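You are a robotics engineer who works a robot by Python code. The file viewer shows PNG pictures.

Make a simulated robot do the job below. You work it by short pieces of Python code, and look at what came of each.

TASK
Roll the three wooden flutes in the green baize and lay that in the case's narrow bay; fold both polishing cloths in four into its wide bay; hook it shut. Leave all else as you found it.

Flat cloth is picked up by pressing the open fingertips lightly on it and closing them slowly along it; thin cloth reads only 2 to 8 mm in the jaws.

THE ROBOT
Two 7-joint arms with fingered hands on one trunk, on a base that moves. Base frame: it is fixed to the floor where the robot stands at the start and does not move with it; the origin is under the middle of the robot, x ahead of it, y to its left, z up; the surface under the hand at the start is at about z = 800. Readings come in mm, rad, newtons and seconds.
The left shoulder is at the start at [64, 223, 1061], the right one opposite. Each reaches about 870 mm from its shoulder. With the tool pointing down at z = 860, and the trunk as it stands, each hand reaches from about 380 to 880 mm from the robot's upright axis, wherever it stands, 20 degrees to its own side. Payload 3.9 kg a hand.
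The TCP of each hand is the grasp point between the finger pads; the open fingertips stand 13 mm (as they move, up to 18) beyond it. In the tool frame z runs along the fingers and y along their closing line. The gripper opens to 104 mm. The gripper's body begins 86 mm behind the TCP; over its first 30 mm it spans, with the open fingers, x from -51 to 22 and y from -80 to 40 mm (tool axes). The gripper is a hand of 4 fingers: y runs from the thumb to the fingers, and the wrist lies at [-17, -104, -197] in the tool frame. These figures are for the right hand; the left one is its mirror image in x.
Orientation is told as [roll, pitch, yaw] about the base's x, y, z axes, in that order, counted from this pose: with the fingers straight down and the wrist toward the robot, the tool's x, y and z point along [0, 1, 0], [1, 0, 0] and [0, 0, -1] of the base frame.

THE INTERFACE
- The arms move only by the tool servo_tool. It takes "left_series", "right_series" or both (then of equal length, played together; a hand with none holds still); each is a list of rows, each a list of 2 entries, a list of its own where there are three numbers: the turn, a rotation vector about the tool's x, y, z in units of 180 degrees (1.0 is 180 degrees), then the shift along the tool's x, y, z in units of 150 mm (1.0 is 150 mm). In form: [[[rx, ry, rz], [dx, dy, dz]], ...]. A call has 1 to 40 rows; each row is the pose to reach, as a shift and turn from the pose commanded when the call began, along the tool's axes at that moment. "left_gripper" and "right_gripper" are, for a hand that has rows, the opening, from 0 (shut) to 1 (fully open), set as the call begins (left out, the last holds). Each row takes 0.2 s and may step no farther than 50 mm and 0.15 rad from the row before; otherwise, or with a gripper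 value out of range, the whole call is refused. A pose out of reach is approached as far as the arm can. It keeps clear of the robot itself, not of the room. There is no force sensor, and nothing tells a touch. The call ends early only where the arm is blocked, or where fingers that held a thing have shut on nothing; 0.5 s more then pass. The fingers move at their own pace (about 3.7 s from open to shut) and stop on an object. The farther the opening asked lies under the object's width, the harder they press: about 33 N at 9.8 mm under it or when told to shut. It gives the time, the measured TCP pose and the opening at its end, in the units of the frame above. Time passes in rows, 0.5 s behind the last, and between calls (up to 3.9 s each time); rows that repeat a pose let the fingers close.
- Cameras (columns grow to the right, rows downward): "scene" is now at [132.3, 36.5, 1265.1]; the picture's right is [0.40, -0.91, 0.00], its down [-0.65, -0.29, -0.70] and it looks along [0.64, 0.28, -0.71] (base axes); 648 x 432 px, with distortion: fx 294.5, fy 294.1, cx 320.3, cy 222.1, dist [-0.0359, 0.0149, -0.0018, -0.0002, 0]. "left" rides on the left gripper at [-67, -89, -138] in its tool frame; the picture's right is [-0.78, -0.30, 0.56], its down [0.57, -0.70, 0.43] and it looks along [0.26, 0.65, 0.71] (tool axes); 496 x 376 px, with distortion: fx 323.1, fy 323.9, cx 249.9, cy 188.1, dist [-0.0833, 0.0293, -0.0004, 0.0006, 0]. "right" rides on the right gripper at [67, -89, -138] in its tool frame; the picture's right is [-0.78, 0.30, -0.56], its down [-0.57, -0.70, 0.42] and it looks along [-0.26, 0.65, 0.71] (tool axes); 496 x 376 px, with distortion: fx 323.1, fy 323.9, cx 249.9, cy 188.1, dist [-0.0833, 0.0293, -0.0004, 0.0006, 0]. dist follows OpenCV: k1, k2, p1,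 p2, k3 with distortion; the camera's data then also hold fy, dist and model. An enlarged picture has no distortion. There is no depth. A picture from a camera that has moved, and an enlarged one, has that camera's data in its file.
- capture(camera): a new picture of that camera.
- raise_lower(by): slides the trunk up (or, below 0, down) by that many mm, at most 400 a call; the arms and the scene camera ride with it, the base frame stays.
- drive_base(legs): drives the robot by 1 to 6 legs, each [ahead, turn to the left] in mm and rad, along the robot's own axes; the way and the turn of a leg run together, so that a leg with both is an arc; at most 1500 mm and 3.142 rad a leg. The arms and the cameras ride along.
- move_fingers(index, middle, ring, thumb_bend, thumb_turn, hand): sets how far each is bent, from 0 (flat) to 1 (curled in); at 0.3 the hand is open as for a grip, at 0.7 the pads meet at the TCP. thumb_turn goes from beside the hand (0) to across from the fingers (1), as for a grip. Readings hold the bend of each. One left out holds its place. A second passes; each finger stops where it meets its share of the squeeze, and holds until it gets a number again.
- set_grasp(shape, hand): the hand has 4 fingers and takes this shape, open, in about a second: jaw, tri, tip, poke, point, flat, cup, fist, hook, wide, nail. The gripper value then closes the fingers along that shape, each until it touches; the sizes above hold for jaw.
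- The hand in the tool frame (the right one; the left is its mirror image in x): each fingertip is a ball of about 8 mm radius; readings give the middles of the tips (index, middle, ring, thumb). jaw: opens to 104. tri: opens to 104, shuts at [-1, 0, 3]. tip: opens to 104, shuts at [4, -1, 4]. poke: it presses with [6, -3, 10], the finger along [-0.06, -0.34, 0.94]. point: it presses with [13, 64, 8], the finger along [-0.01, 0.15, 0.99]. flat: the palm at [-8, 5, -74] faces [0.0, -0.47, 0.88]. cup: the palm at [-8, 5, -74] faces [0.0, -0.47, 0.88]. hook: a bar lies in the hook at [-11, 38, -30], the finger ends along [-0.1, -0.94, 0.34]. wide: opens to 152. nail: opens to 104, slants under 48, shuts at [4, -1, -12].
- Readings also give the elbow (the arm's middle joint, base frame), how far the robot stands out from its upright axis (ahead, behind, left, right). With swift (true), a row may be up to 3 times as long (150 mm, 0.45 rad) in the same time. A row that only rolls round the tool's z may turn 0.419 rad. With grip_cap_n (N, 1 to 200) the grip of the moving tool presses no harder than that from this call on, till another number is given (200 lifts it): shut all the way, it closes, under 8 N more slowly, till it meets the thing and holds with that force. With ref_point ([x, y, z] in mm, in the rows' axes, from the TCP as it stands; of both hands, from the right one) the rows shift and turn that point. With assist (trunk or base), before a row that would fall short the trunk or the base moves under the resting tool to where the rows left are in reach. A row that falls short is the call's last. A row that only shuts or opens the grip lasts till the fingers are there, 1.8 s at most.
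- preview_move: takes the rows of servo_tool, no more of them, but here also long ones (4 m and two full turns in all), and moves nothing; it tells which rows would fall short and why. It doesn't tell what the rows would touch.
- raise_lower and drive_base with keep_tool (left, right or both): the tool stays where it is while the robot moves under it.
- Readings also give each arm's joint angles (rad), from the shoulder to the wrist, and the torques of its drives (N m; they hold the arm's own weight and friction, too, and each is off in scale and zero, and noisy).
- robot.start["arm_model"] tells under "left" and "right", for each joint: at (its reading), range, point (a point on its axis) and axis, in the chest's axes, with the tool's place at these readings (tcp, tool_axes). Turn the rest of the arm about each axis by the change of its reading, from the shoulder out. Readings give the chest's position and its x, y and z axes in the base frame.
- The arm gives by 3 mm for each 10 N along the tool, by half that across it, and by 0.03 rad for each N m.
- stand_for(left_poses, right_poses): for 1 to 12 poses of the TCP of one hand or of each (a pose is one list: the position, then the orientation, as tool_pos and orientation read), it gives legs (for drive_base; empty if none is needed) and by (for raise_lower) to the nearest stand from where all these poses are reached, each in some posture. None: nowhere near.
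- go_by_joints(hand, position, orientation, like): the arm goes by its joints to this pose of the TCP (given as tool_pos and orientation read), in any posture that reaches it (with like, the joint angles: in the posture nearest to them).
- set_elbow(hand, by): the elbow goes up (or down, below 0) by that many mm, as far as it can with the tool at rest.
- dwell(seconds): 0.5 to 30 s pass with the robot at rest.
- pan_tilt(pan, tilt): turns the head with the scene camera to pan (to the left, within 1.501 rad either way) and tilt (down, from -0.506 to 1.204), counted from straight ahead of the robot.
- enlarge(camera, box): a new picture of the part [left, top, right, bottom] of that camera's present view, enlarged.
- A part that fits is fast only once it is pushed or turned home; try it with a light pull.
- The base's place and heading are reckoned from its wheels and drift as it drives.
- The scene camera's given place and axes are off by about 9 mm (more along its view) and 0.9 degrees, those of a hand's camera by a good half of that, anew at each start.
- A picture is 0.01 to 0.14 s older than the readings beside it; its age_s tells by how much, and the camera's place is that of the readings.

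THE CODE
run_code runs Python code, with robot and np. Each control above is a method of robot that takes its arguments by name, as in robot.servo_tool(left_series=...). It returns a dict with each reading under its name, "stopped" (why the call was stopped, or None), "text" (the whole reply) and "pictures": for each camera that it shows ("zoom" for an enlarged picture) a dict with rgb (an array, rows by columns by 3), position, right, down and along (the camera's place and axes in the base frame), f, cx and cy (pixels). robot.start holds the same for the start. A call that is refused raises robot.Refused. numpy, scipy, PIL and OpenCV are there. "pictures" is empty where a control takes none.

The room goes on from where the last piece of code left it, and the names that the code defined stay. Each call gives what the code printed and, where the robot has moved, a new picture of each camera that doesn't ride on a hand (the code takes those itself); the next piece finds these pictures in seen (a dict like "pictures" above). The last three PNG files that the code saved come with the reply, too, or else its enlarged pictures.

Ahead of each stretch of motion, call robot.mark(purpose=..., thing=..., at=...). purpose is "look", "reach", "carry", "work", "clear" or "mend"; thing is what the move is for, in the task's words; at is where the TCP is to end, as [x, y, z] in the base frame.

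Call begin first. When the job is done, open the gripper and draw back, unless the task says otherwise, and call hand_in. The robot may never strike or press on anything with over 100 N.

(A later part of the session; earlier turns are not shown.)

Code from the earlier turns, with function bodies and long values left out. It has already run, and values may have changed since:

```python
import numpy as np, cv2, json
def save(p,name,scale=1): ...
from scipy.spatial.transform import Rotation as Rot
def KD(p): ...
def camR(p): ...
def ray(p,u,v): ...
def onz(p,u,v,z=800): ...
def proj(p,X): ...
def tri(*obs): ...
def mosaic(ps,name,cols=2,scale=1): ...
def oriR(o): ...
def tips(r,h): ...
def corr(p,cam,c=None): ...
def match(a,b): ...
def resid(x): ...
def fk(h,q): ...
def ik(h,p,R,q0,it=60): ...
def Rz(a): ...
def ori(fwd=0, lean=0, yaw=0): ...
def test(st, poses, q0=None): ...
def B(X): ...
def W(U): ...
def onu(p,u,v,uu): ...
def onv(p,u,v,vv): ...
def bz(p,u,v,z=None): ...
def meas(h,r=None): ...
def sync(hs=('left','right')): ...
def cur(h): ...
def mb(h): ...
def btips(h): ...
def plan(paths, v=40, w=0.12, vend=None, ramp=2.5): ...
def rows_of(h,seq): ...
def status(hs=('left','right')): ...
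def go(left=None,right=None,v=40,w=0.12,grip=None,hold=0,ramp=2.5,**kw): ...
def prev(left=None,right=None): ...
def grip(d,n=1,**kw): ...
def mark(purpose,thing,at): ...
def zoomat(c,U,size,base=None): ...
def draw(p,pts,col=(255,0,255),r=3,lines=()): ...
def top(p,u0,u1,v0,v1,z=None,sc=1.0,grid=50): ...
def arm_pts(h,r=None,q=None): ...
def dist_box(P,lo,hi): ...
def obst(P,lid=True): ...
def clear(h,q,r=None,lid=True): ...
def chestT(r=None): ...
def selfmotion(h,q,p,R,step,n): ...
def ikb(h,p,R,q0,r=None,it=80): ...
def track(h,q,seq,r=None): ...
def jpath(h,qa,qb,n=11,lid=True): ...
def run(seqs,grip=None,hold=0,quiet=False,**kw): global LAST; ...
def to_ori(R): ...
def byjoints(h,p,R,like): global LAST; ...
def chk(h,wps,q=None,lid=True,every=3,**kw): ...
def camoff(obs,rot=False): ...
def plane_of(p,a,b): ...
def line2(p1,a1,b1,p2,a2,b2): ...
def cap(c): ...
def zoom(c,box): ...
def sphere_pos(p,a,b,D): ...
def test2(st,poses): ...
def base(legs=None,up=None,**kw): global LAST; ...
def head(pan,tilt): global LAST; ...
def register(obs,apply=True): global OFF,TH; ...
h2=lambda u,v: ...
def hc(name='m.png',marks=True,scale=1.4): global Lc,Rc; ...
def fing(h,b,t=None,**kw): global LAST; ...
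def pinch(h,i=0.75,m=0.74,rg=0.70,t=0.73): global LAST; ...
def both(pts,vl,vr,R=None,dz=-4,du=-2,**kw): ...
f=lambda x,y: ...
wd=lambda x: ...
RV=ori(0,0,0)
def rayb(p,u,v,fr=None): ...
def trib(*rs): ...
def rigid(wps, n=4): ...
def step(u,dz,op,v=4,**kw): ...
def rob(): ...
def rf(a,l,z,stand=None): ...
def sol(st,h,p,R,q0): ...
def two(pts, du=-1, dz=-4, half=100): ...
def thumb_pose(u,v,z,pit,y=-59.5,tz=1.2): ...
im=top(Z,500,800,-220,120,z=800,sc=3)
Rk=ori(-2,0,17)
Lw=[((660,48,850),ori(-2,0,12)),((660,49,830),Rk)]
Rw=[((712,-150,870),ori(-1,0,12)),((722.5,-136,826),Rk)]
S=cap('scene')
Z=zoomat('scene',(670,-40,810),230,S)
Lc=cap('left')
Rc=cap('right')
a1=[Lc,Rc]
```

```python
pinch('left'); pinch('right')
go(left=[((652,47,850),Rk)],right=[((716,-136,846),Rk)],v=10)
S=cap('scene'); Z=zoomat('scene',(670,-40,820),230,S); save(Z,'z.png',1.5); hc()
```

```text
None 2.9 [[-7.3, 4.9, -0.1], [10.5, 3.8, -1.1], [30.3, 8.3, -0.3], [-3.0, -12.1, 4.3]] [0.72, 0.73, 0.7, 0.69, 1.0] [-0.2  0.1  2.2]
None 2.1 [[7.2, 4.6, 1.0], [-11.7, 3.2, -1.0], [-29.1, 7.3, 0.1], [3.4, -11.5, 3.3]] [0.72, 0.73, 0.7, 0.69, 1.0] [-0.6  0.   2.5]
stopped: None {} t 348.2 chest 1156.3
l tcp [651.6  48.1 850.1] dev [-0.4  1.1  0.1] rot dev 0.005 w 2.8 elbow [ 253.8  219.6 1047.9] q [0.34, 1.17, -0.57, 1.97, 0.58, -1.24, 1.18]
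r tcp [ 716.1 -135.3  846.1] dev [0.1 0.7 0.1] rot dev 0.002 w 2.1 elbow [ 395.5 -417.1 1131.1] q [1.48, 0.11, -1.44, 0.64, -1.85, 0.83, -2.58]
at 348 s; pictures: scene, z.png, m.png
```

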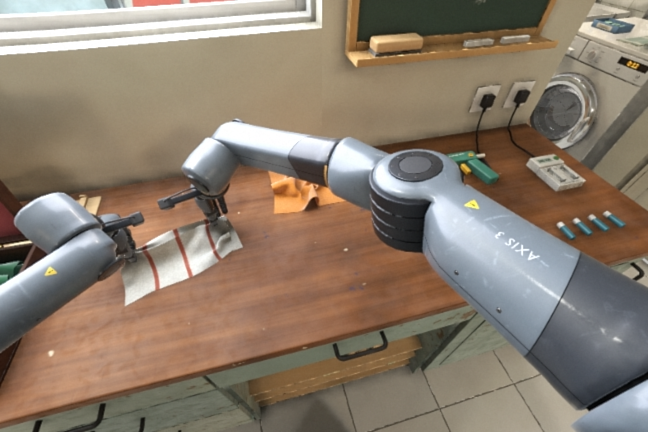

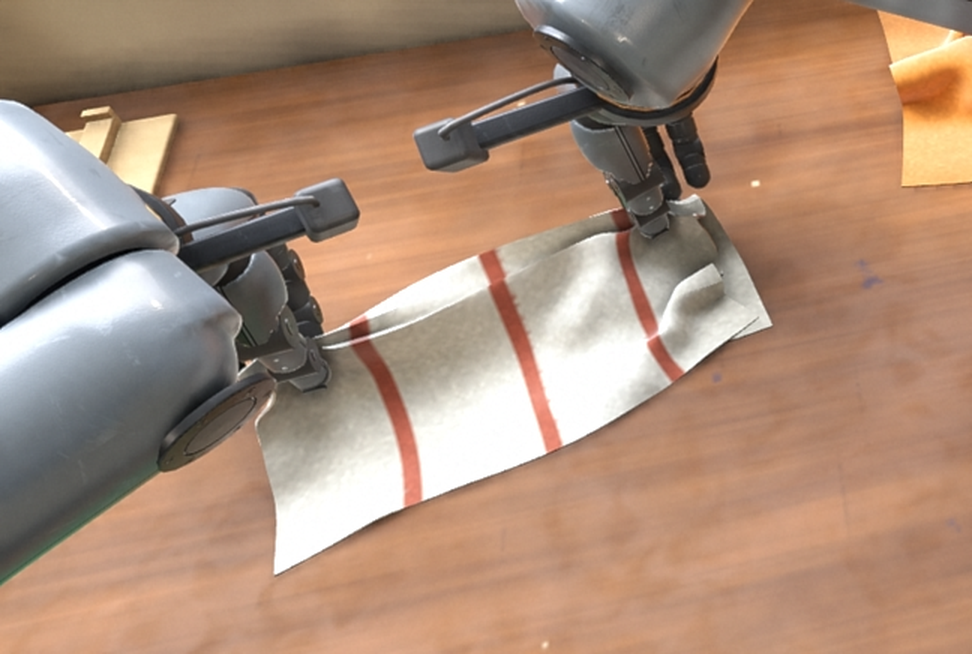

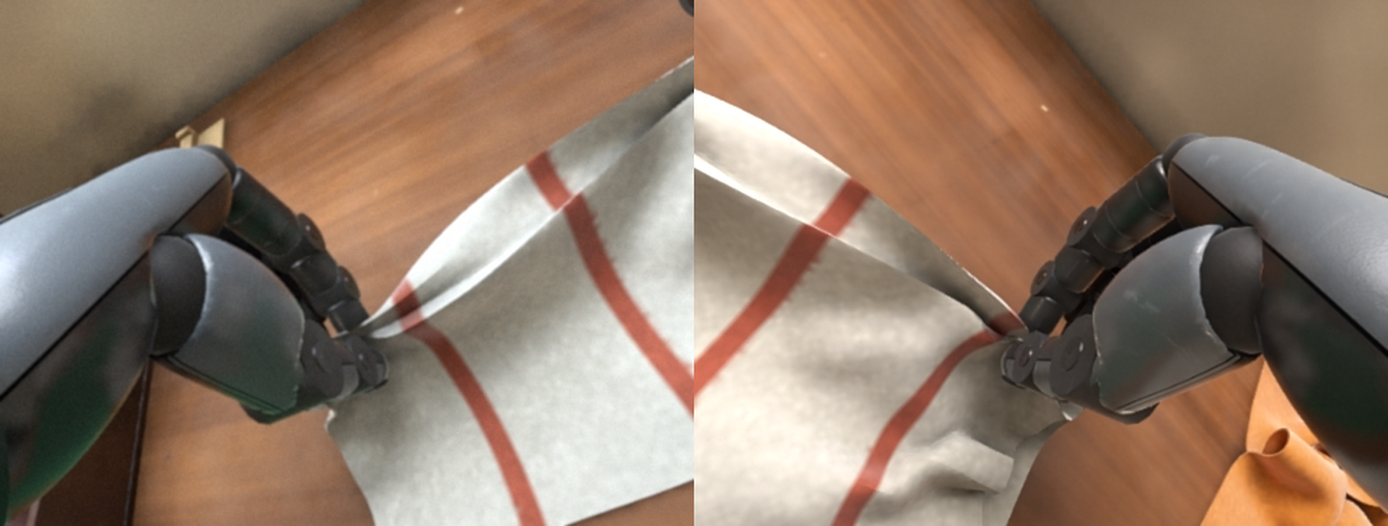

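```python
Lw=[((655,46,890),ori(0,0,13)),((675,42,925),ori(3,0,5)),((685,41,938),ori(5,0,0))]
Rw=[((703,-145,886),ori(0,0,13)),((692,-155,921),ori(3,0,5)),((684,-157,934),ori(5,0,0))]
mark('work','white polishing cloth',(685,41,938))
go(left=Lw,right=Rw,v=18)
S=cap('scene'); Z=zoomat('scene',(685,-58,870),210,S); save(Z,'z.png',1.5); hc()
```

```text
stopped: None {} t 350.3 chest 1156.9
l tcp [684.6  41.9 938. ] dev [-0.4  0.9  0. ] rot dev 0.005 w 2.8 elbow [ 259.4  231.3 1088. ] q [0.41, 1.28, -0.47, 2.0, 0.79, -1.09, 0.87]
r tcp [ 684.5 -156.4  934.2] dev [0.5 0.6 0.2] rot dev 0.004 w 2.0 elbow [ 401.  -462.  1209.9] q [1.7, 0.34, -1.52, 1.14, -2.05, 1.08, -1.89]
at 351 s; pictures: scene, z.png, m.png
```

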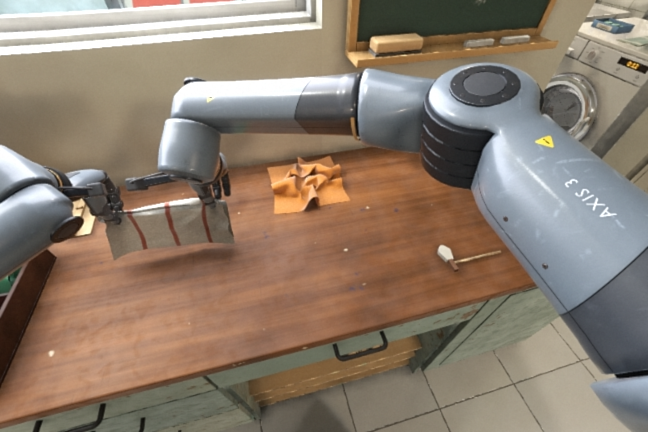

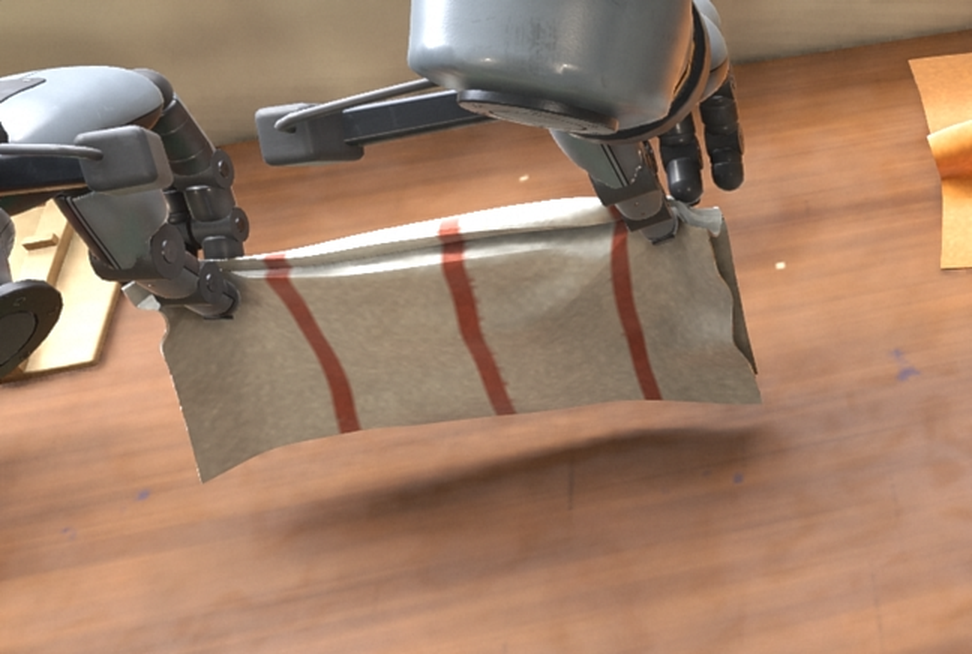

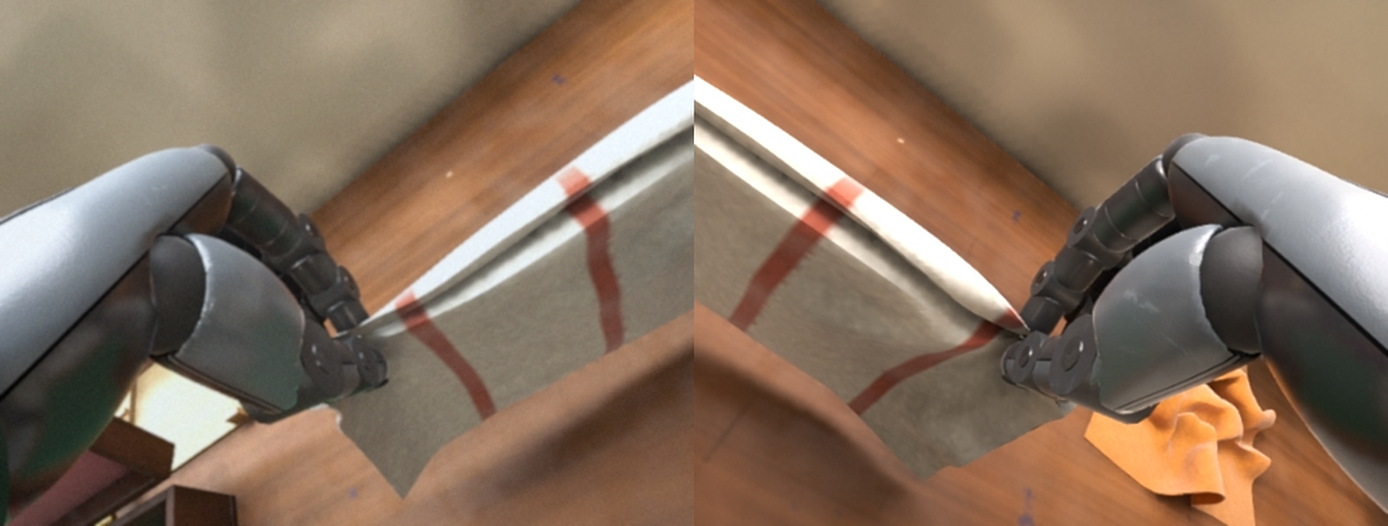

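```python
print('Lcorner',trib(rayb(Z,203/1.5,483/1.5),rayb(Lc,403/1.4,499/1.4)))
print('s1',trib(rayb(Z,350/1.5,431/1.5),rayb(Lc,488/1.4,415/1.4)))
print('s2',trib(rayb(Z,507/1.5,413/1.5),rayb(Lc,614/1.4,349/1.4),rayb(Rc,(737-694)/1.4,325/1.4)))
print('s3',trib(rayb(Z,652/1.5,399/1.5),rayb(Rc,(857-694)/1.4,408/1.4)))
Z1=zoomat('scene',(685,-185,875),70,S); ZR=zoom('right',[120,230,310,374]); mosaic([Z1,ZR],'z.png')
```

```text
Lcorner (array([662.5,  91.2, 823.2]), [1.0, 1.0])
s1 (array([682.1,  28.9, 817.9]), [0.3, 0.3])
s2 (array([678.5, -45.5, 813. ]), [0.6, 1.5, 1.8])
s3 (array([ 670. , -118.1,  813.7]), [1.8, 1.8])
at 351 s; pictures: z.png
```

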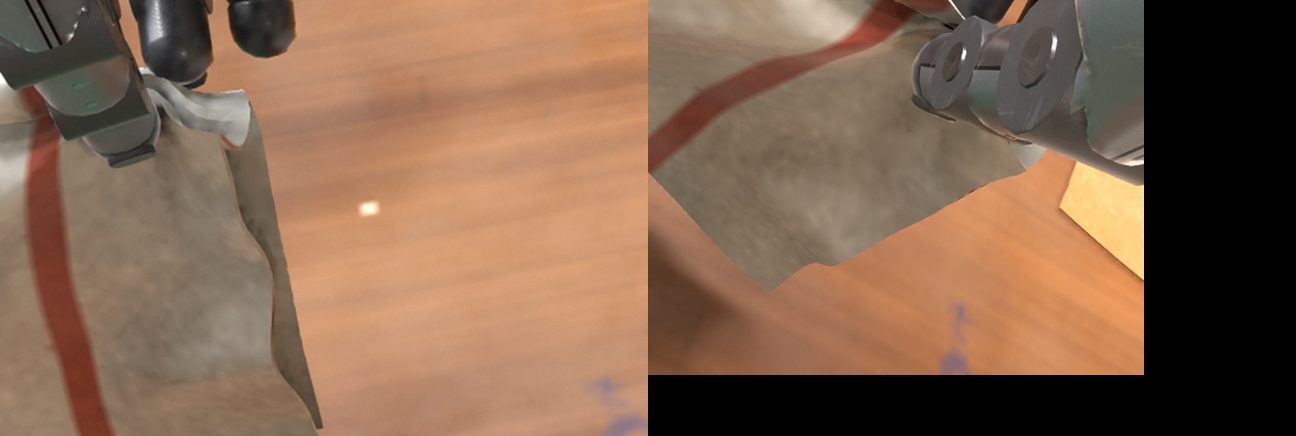

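```python
L2,R2=two([(690,-58,928,5),(668,-58,912,7),(638,-58,885,10),(608,-58,858,13),(580,-58,834,15),(565,-58,826,16)],half=99)
L2=L2[1:];R2=R2[1:]
chk('left',L2,every=2); chk('right',R2,every=3)
```

```text
0 [677.5  41.  924.9] [0.35, 1.29, -0.47, 2.02, 0.73, -1.06, 0.91] mg 0.49 el [ 250.5  233.6 1083.1] {'case': 214, 'bench': 227, 'wall': 324, 'lid': 212}
2 [629.6  41.  877.4] [0.05, 1.31, -0.41, 2.15, 0.42, -0.9, 1.09] mg 0.36 el [ 196.6  247.1 1072.3] {'case': 193, 'bench': 164, 'wall': 384, 'lid': 249}
4 [578.4  41.  833. ] [-0.24, 1.23, -0.36, 2.21, 0.06, -0.79, 1.23] mg 0.30 el [ 139.1  246.4 1050.5] {'case': 171, 'bench': 103, 'wall': 445, 'lid': 291}
5 [565.  41. 826.] [-0.31, 1.21, -0.34, 2.22, -0.02, -0.77, 1.26] mg 0.29 el [ 123.6  244.7 1046.2] {'case': 167, 'bench': 93, 'wall': 461, 'lid': 302}
0 [ 676.5 -157.   920.9] [1.69, 0.34, -1.54, 1.18, -2.09, 1.07, -1.83] mg 0.75 el [ 401.3 -464.6 1207.1] {'case': 424, 'bench': 223, 'wall': 315, 'lid': 409}
3 [ 600.6 -157.   848.1] [1.67, 0.32, -1.69, 1.52, -2.41, 1.17, -1.35] mg 0.45 el [ 402.2 -462.9 1194.4] {'case': 392, 'bench': 138, 'wall': 419, 'lid': 441}
5 [ 564. -157.  822.] [1.64, 0.28, -1.74, 1.62, -2.52, 1.26, -1.2] mg 0.35 el [ 402.5 -454.1 1182.5] {'case': 384, 'bench': 107, 'wall': 462, 'lid': 458}
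at 351 s; pictures: none, as the robot has not moved
```

```python
mark('work','white polishing cloth',(565,41,826))
go(left=L2,right=R2,v=14)
S=cap('scene'); Z=zoomat('scene',(620,-58,810),220,S); im=top(Z,500,750,-220,120,z=800,sc=3); save(im,'t.png'); hc()
```

```text
stopped: None {} t 354.4 chest 1157.1
l tcp [564.3  41.2 826. ] dev [-0.7  0.2  0. ] rot dev 0.004 w 2.8 elbow [ 120.5  242.6 1040.9] q [-0.32, 1.18, -0.33, 2.22, -0.01, -0.77, 1.23]
r tcp [ 564.  -157.   821.5] dev [-0.  -0.  -0.5] rot dev 0.005 w 2.1 elbow [ 402.4 -458.4 1178.2] q [1.62, 0.29, -1.72, 1.62, -2.53, 1.27, -1.22]
at 354 s; pictures: scene, t.png, m.png
```

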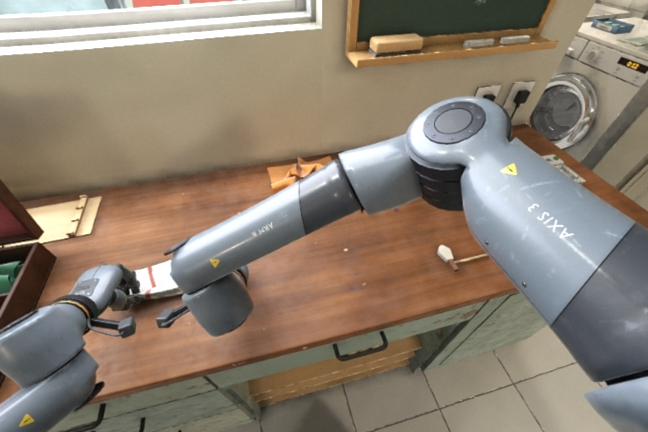

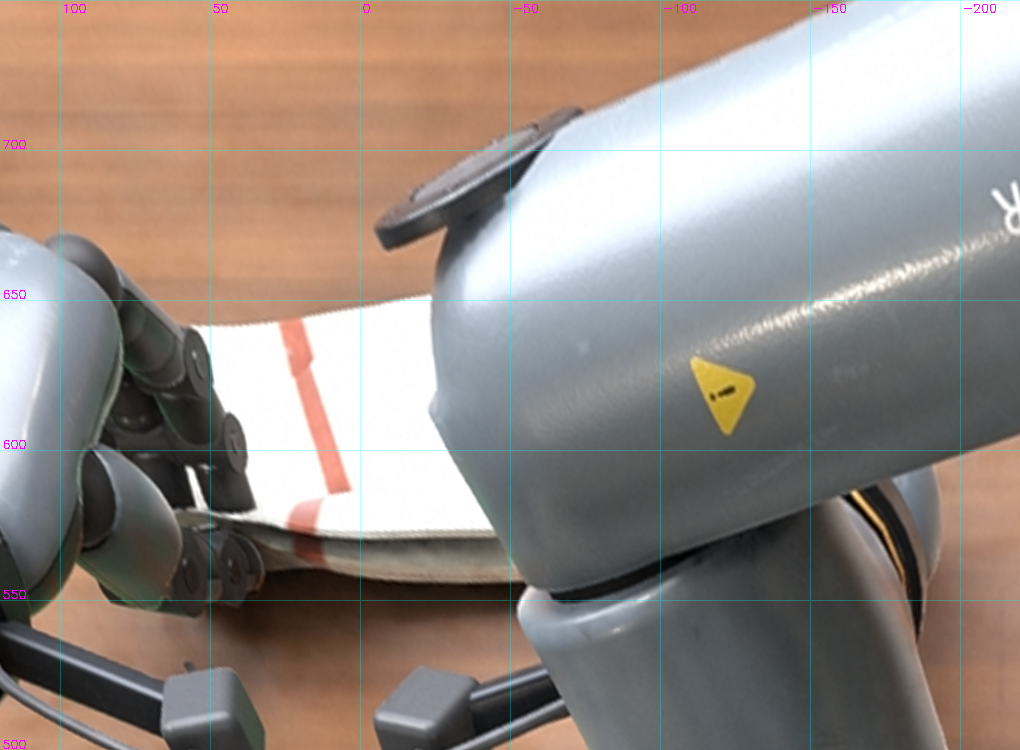

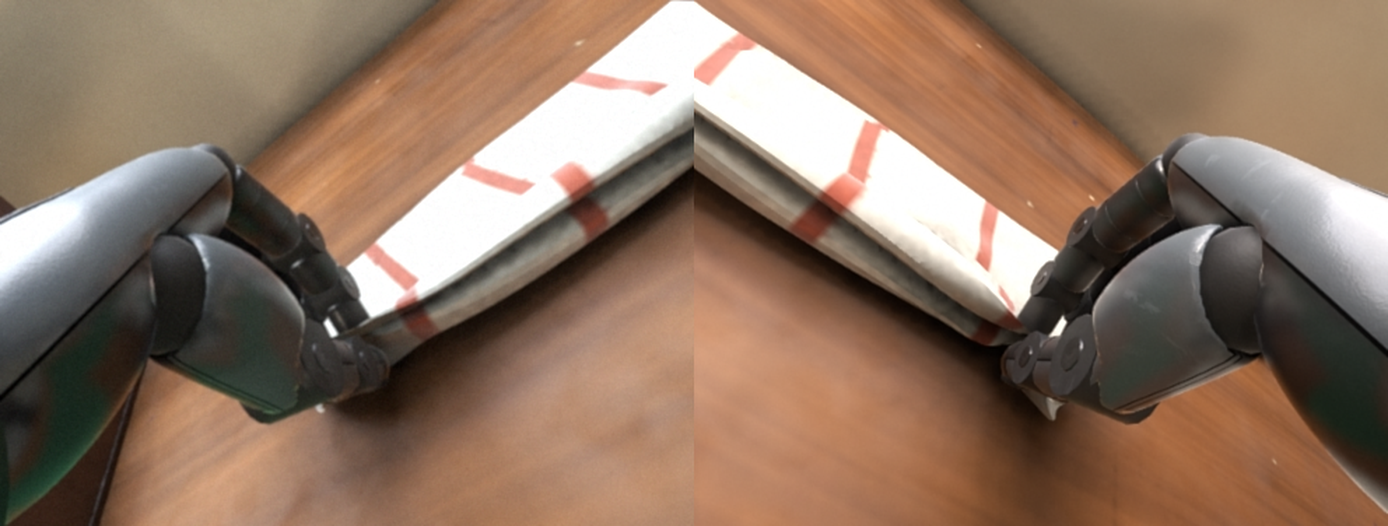

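```python
Z2=zoomat('scene',(610,30,805),60,S); ZL=zoom('left',[240,60,420,240]); ZL2=zoom('left',[370,0,496,100]); ZR=zoom('right',[90,60,280,240])
mosaic([Z2,ZL,ZL2,ZR],'z.png')
print([bz(Lc,x/1.4,y/1.4,806).round(1).tolist() for x,y in [(370,246),(467,162),(580,74)]],[bz(Rc,(x-694)/1.4,y/1.4,802).round(1).tolist() for x,y in [(748,36),(876,120),(993,202)]])
```

```text
[[641.3, 24.8, 806.0], [650.5, -41.0, 806.0], [653.0, -109.5, 806.0]] [[643.3, 23.6, 802.0], [652.8, -42.5, 802.0], [658.5, -115.6, 802.0]]
at 354 s; pictures: z.png
```

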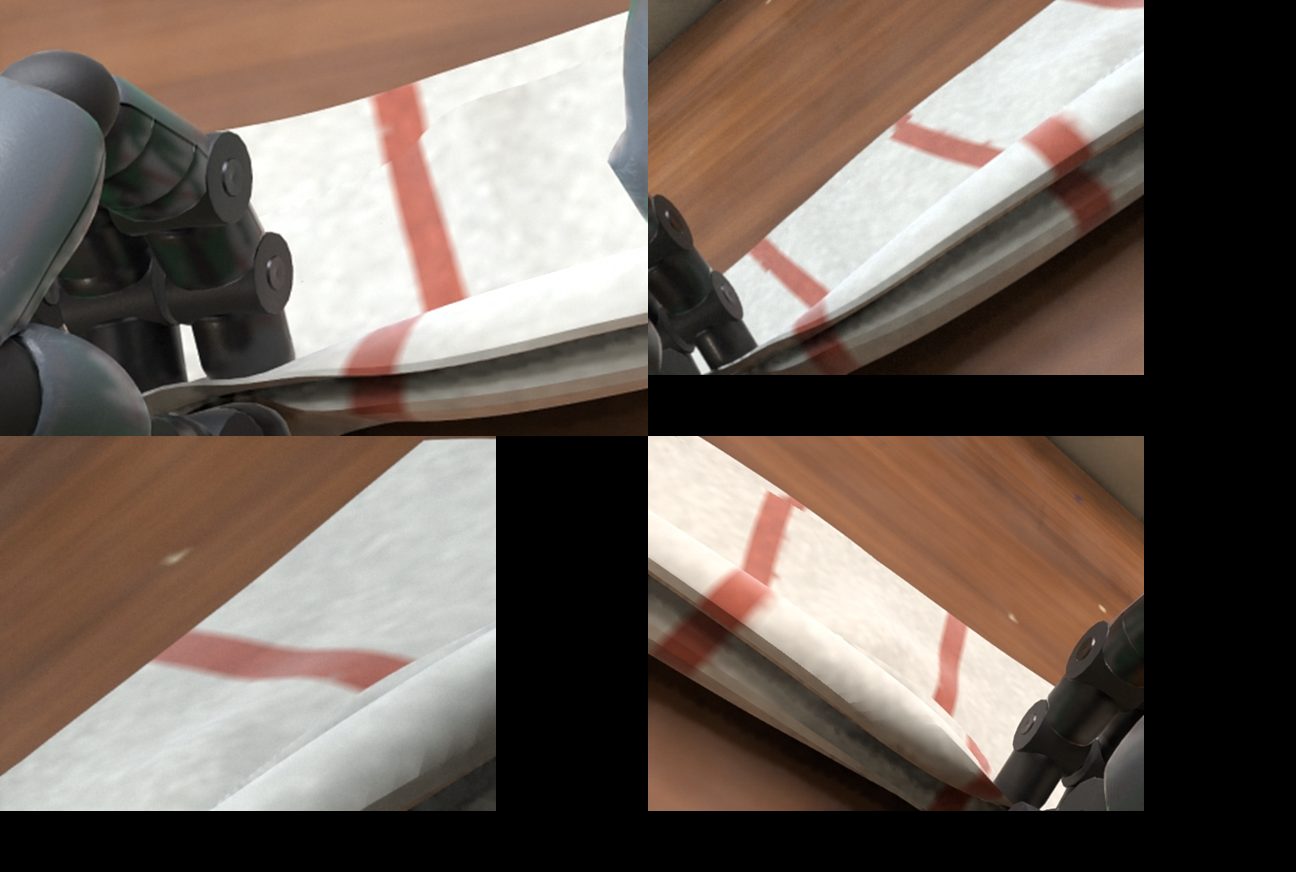

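```python
L2,R2=two([(562,-58,831,15),(556,-58,846,11)],half=99)
mark('clear','white polishing cloth',(600,100,900))
go(left=L2,right=R2,v=3.5,grip={'left':44,'right':44})
go(left=[((575,60,880),ori(4)),((620,110,905),RV)],right=[((575,-200,880),ori(4)),((620,-290,905),RV)],v=30)
S=cap('scene'); Z=zoomat('scene',(590,-58,810),220,S); im=top(Z,470,720,-220,120,z=800,sc=3); save(im,'t.png'); save(Z,'z.png',1.5); hc()
```

```text
stopped: None {} t 356.4 chest 1157.0
l tcp [556.4  41.3 845.6] dev [ 0.4  0.3 -0.4] rot dev 0.002 w 44.9 elbow [ 134.7  255.1 1076.9] q [-0.3, 1.32, -0.29, 2.3, 0.19, -0.84, 1.22]
r tcp [ 555.1 -157.   841.4] dev [ 0.1 -0.  -0.6] rot dev 0.004 w 44.7 elbow [ 402.3 -469.8 1192.1] q [1.65, 0.34, -1.68, 1.65, -2.41, 1.25, -1.3]
stopped: None {} t 358.4 chest 1157.0
l tcp [619.8 110.2 904.9] dev [-0.2  0.2 -0.1] rot dev 0.005 w 44.9 elbow [ 192.1  260.5 1147. ] q [0.01, 1.56, -0.26, 2.09, 0.95, -0.87, 0.86]
r tcp [ 619.4 -290.1  904.8] dev [-0.6 -0.1 -0.2] rot dev 0.006 w 44.7 elbow [ 368.3 -589.5 1231. ] q [1.65, 0.8, -1.63, 1.65, -2.03, 1.01, -1.82]
at 358 s; pictures: scene, t.png, z.png, m.png
```

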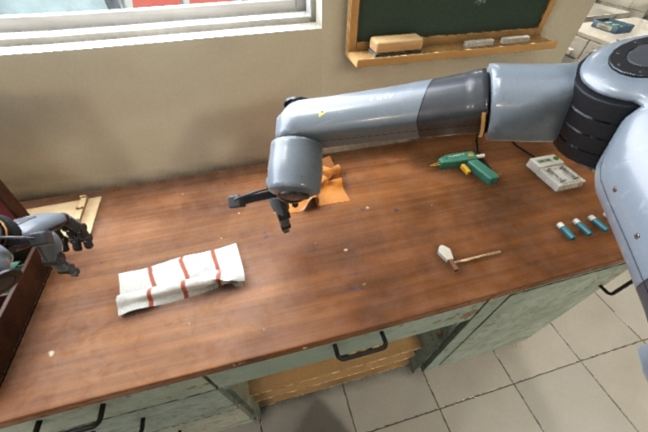

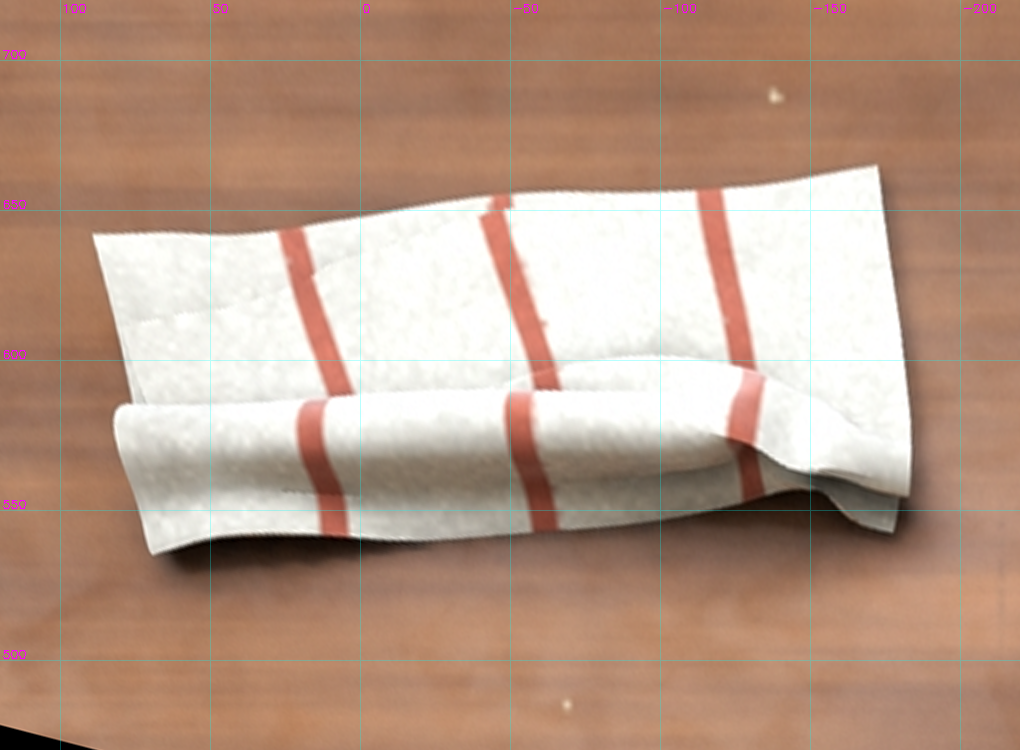

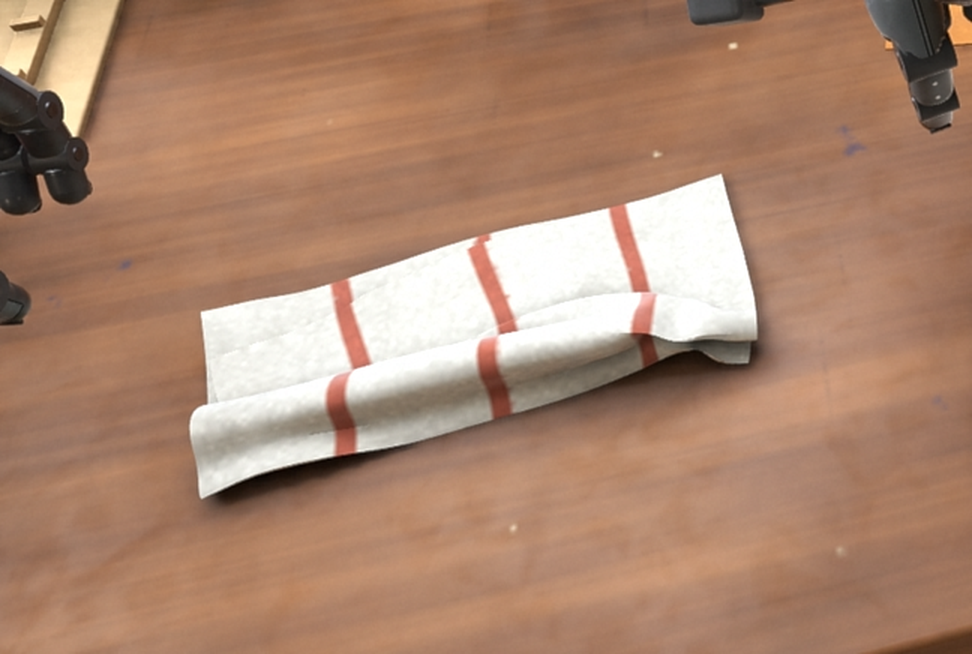

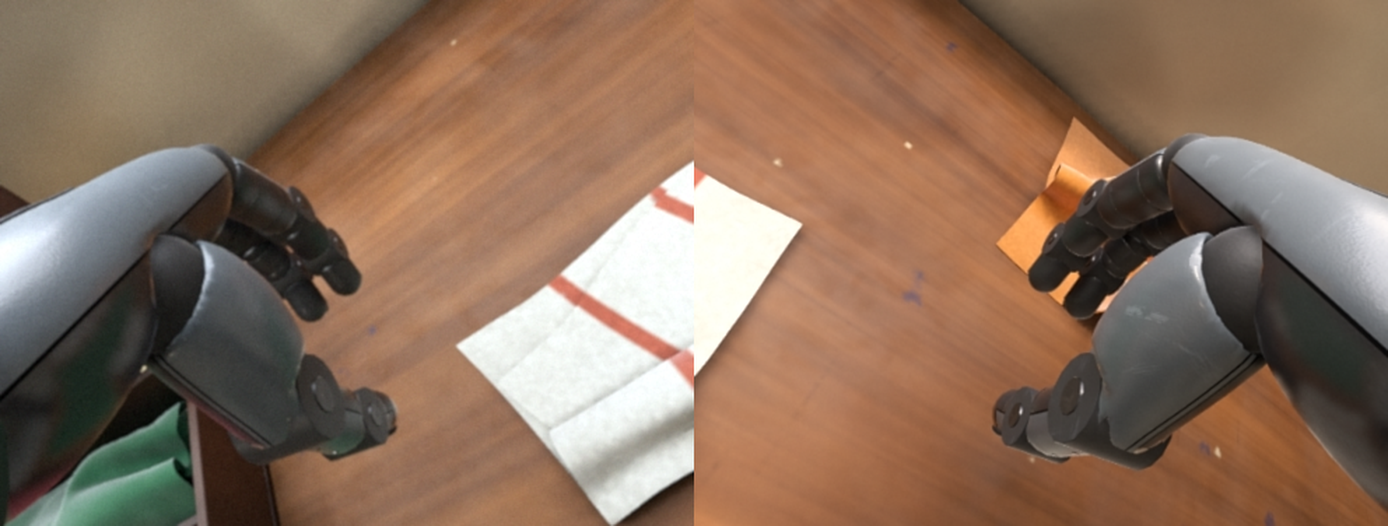

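```python
Z2=zoomat('scene',(585,55,805),75,S); Z1=zoomat('scene',(610,-160,805),75,S); ZL=zoom('left',[310,215,496,376]); ZR=zoom('right',[0,110,160,280])
def enh(p):
    g=p['rgb'].astype(float); g=np.clip((g-150)*2.4,0,255); return g.astype(np.uint8)
mosaic([enh(Z2),enh(Z1),ZL,ZR],'z.png')
```

```text
at 358 s; pictures: z.png
```

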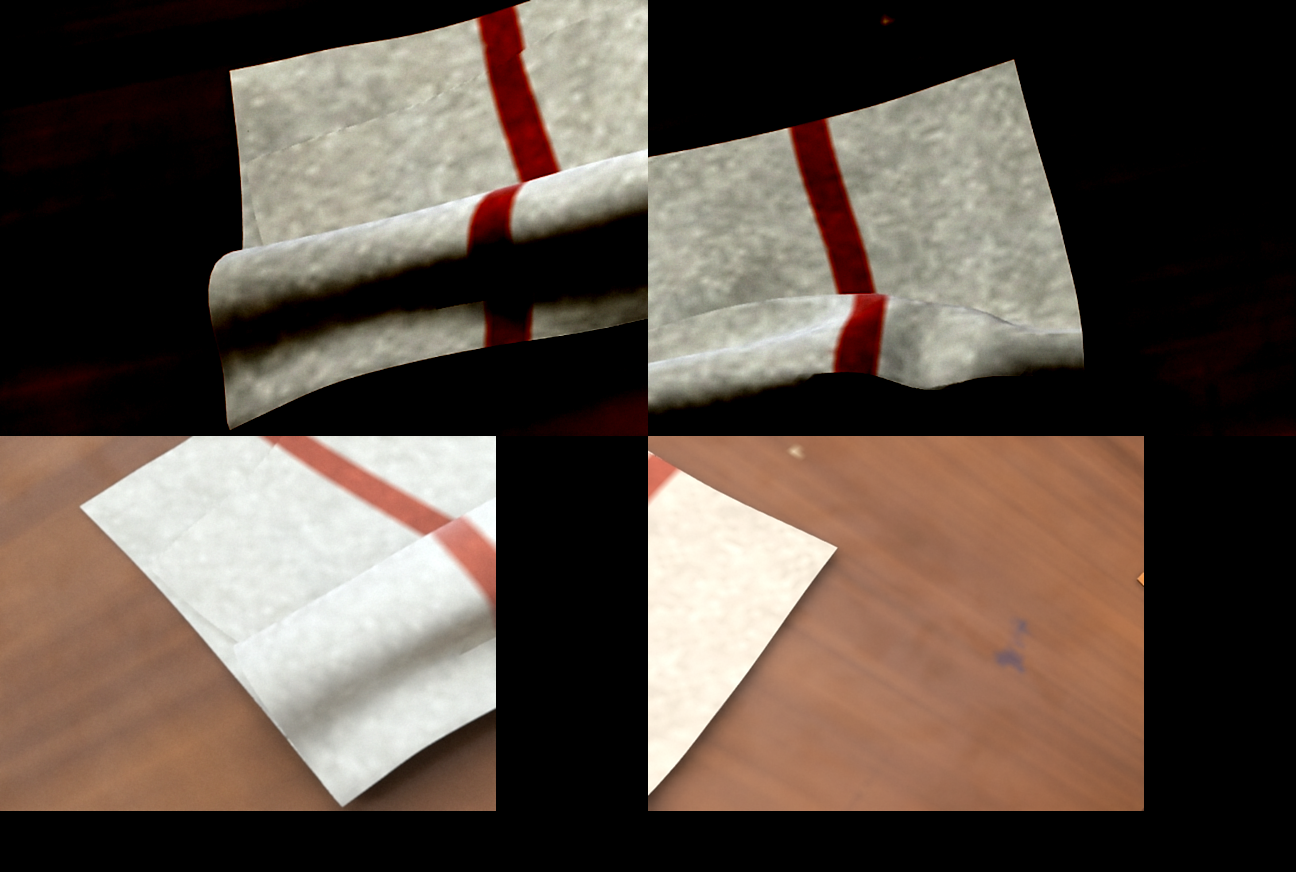

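```python
print('flat ref',trib(rayb(Z2,231,71),rayb(ZL,80,507-436)), bz(Z2,231,71,798))
print('top corner',trib(rayb(Z2,243,163),rayb(ZL,153,563-436)), bz(Z2,243,163,800))
print('lobe far shoulder',trib(rayb(Z2,225,254),rayb(ZL,236,648-436)))
print('lobe stripe',trib(rayb(Z2,505,186),rayb(ZL,447,526-436)))
print('lobe near foot',trib(rayb(Z2,216,345),rayb(ZL,290,735-436)))
print('near corner',trib(rayb(Z2,230,428),rayb(ZL,343,805-436)))
print('top hem stripe',bz(Z2,505,62,800),'bottom hem stripe',bz(Z2,497,10,798))
```

```text
flat ref (array([649.5,  94.4, 790.1]), [0.5, 0.5]) [642.7  89.6 798. ]
top corner (array([614.2,  81. , 797.3]), [1.4, 1.4]) [610.9  80.  800. ]
lobe far shoulder (array([576.7,  70.9, 812.7]), [1.2, 1.2])
lobe stripe (array([578.9,   7.5, 812.8]), [0.8, 0.8])
lobe near foot (array([553.8,  71.1, 808.6]), [0.6, 0.6])
near corner (array([536.7,  70.1, 798.3]), [0.3, 0.3])
top hem stripe [625.9  18.8 800. ] bottom hem stripe [645.2  24.  798. ]
at 358 s; pictures: none, as the robot has not moved
```

```python
mark('mend','white polishing cloth',(604,20,817))
go(left=[((612,50,870),RV),((604,20,840),RV)],v=[30,15],grip={'left':46})
LAST=robot.move_fingers(hand='left',thumb_bend=0.64); print(LAST['left_fingertips'],LAST['left_bend'])
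go(left=[((604,20,823),RV)],v=8)
print(btips('left'))
S=cap('scene'); Z=zoomat('scene',(610,20,805),110,S); Lc=cap('left'); ZL=zoom('left',[170,130,370,282])
T=btips('left'); T[:,2]=804.5
mosaic([Z,draw(ZL,T)],'z.png')
```

```text
stopped: None {} t 360.3 chest 1157.4
l tcp [604.6  21.  839.6] dev [ 0.6  1.  -0.4] rot dev 0.006 w 45.8 elbow [ 215.7  241.  1068.1] q [0.16, 1.29, -0.54, 2.15, 0.57, -1.03, 1.05]
[[-10.2, 30.1, 3.3], [10.9, 30.9, 4.5], [32.2, 30.7, 0.0], [-1.4, -16.7, 2.4]] [0.53, 0.53, 0.53, 0.63, 1.0]
stopped: None {} t 362.3 chest 1157.3
l tcp [604.6  20.5 822.6] dev [ 0.6  0.5 -0.4] rot dev 0.004 w 32.8 elbow [ 214.5  237.2 1058. ] q [0.15, 1.25, -0.56, 2.12, 0.52, -1.01, 1.05]
[[634.8  10.4 819.4]
 [635.5  31.5 818.2]
 [635.3  52.8 822.7]
 [587.9  19.1 820.1]]
at 362 s; pictures: scene, z.png
```

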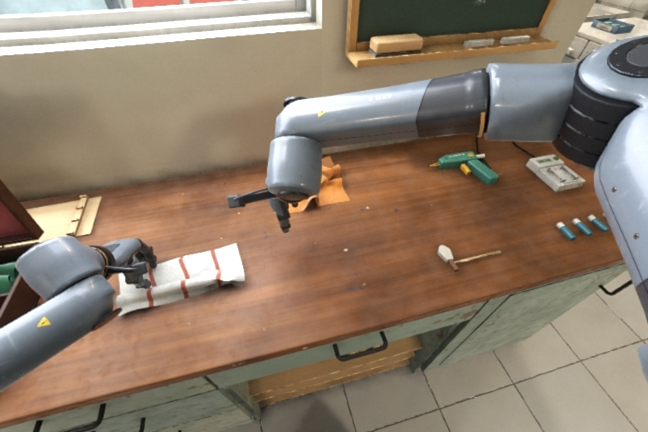

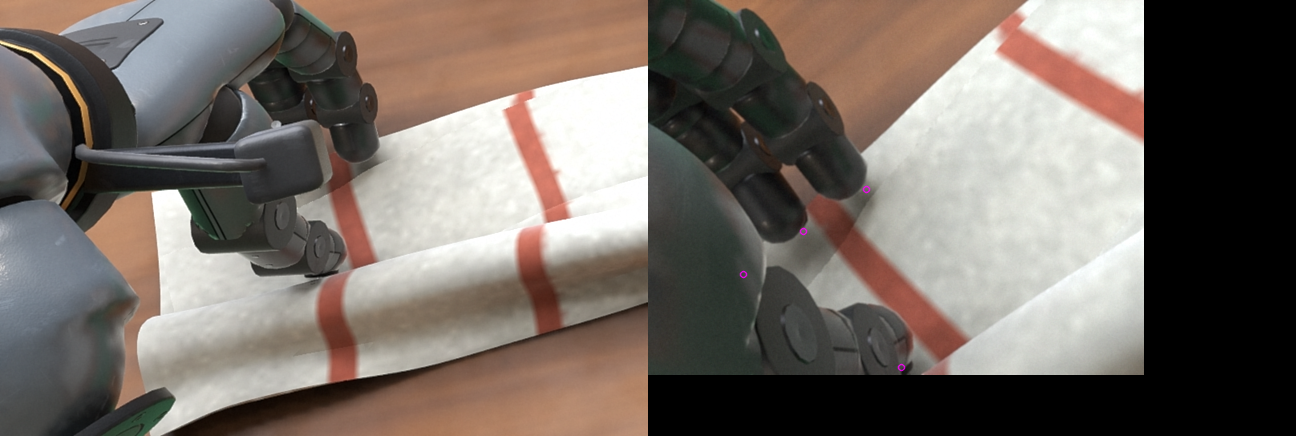

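```python
go(left=[((606.5,21,819.5),RV),((606.5,21,814.8),RV)],v=4)
LAST=robot.move_fingers(hand='left',thumb_bend=0.42); print(LAST['left_fingertips'],LAST['left_bend'],mb('left')[0])
a=cap('left')
LAST=robot.move_fingers(hand='left',thumb_bend=0.22); print(LAST['left_fingertips'],LAST['left_bend'],mb('left')[0])
S=cap('scene'); Z=zoomat('scene',(590,-58,810),220,S); im=top(Z,470,720,-220,120,z=800,sc=3); save(im,'t.png'); Lc=cap('left'); mosaic([a,Lc],'m.png',scale=1.4)
```

```text
stopped: None {} t 363.6 chest 1157.3
l tcp [606.4  21.  817.7] dev [-0.1  0.   2.9] rot dev 0.007 w 33.2 elbow [ 215.   236.1 1053.9] q [0.15, 1.24, -0.57, 2.1, 0.51, -1.0, 1.05]
[[-9.4, 31.1, 5.1], [11.9, 30.3, 3.9], [32.2, 30.7, 0.0], [2.1, -44.8, 3.1]] [0.52, 0.53, 0.53, 0.45, 1.0] [607.   20.6 817.4]
[[-9.4, 31.1, 5.1], [11.9, 30.3, 3.9], [32.2, 30.7, 0.0], [4.9, -64.3, -1.6]] [0.52, 0.53, 0.53, 0.24, 1.0] [606.9  20.7 817.4]
at 366 s; pictures: scene, t.png, m.png
```

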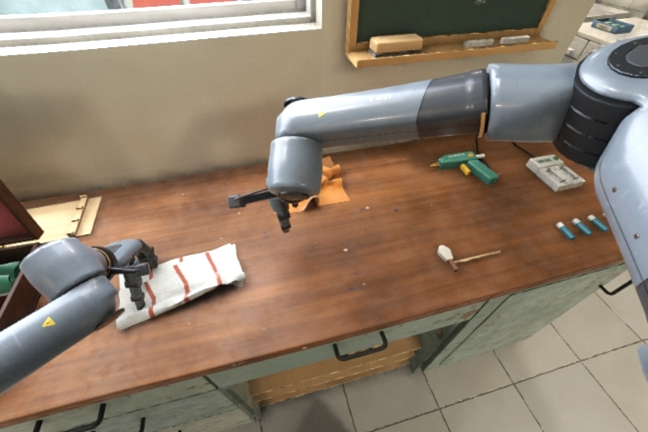

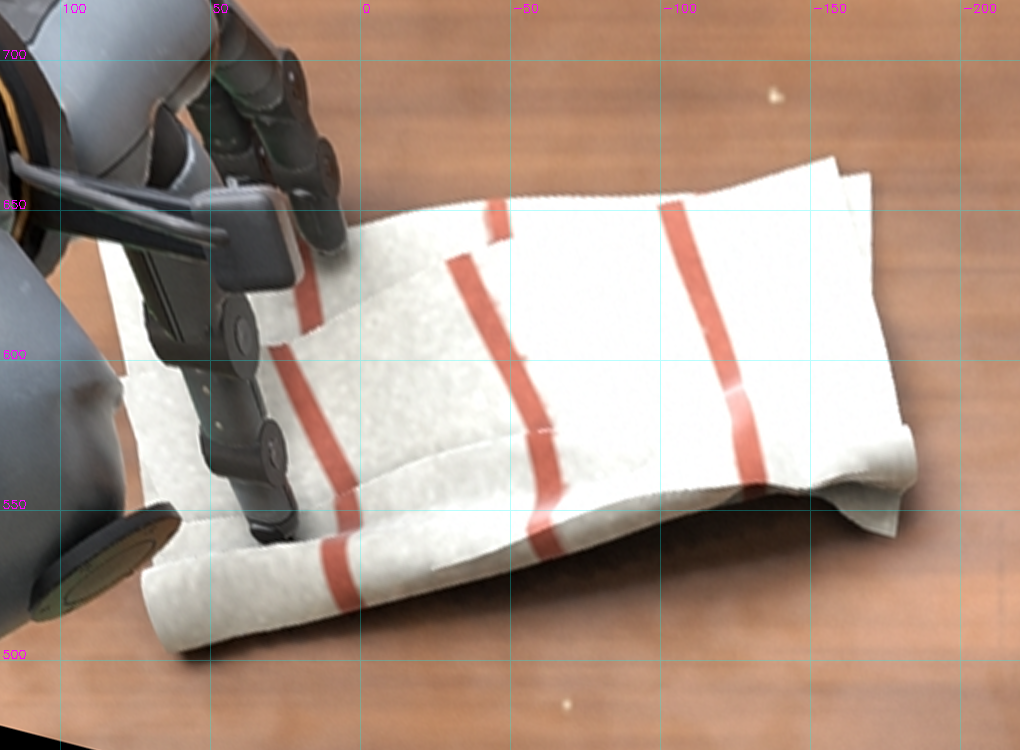

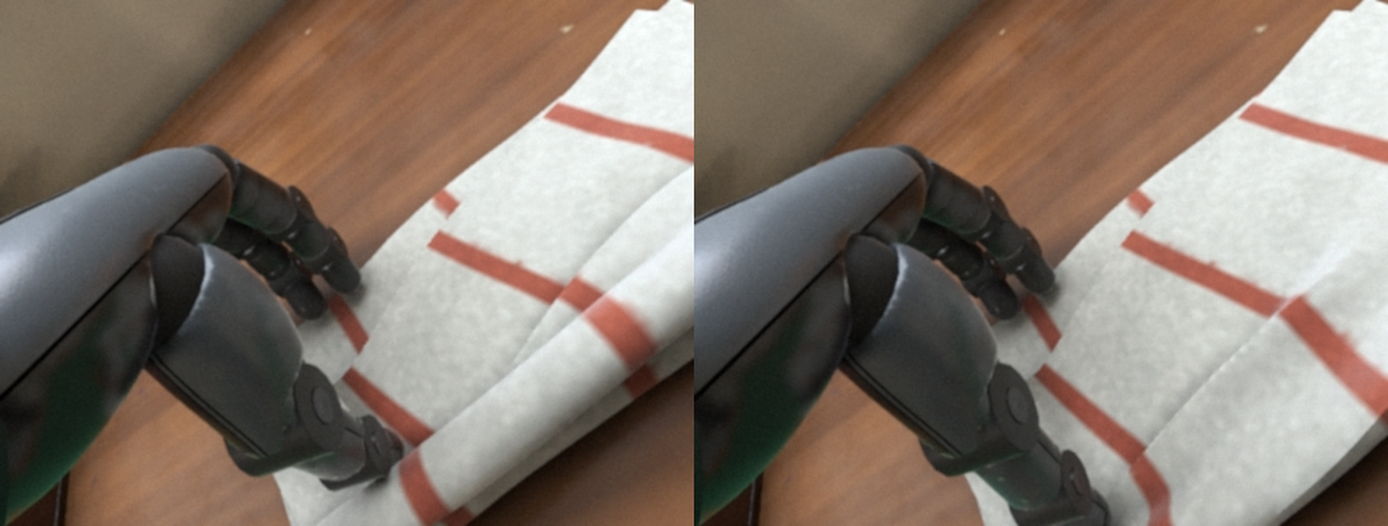

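```python
def mf(h,**kw):
    global LAST
    LAST=robot.move_fingers(hand=h,**kw); print(LAST['stopped'],LAST[h+'_width'],LAST[h+'_fingertips'],LAST[h+'_bend'],(mb(h)[0]-cur(h)[0]).round(1))
def tilt_about(h,pt_tool,deg):
    p,R=cur(h); c=p+R@np.array(pt_tool,float); R2=R@Rot.from_euler('x',np.radians(deg)).as_matrix()
    return (c-R2@np.array(pt_tool,float),R2)
print(np.degrees(np.arcsin(tilt_about('left',(0,31,4),1.5)[1][0,2])))
go(left=[((607,19,832),RV),((613,-30,842),RV),((614.3,-40,840),RV)],v=[8,20,12])
mf('left',thumb_bend=0.64)
go(left=[((614.3,-40,824),RV),((614.3,-40,815),RV)],v=[10,5])
T=btips('left'); T[:,2]=804.5; ZL=zoom('left',[170,130,370,282])
mf('left',thumb_bend=0.44)
a=cap('left')
S=cap('scene'); Z=zoomat('scene',(590,-58,810),220,S); im=top(Z,470,720,-220,120,z=800,sc=3); save(im,'t.png'); mosaic([draw(ZL,T),a],'m.png',scale=1.4)
```

```text
-1.5000000000000002
stopped: None {} t 367.9 chest 1157.1
l tcp [613.8 -39.2 840. ] dev [-0.5  0.8  0. ] rot dev 0.001 w 82.5 elbow [ 250.   212.1 1031.9] q [0.31, 1.12, -0.65, 2.12, 0.48, -1.19, 1.08]
None 34.0 [[-9.4, 31.1, 5.1], [11.0, 30.5, 3.7], [32.2, 30.7, 0.0], [-1.8, -16.6, 2.7]] [0.52, 0.52, 0.53, 0.63, 1.0] [-0.4  0.6  0. ]
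stopped: None {} t 370.4 chest 1157.2
l tcp [614.8 -40.3 817.7] dev [ 0.5 -0.3  2.7] rot dev 0.002 w 33.9 elbow [ 247.9  207.5 1021. ] q [0.29, 1.08, -0.69, 2.08, 0.43, -1.15, 1.09]
None 58.4 [[-9.4, 31.1, 5.1], [11.4, 29.9, 3.7], [32.2, 30.7, 0.0], [1.6, -42.4, 3.6]] [0.52, 0.53, 0.53, 0.46, 1.0] [ 0.9 -0.2  2.4]
at 371 s; pictures: scene, t.png, m.png
```

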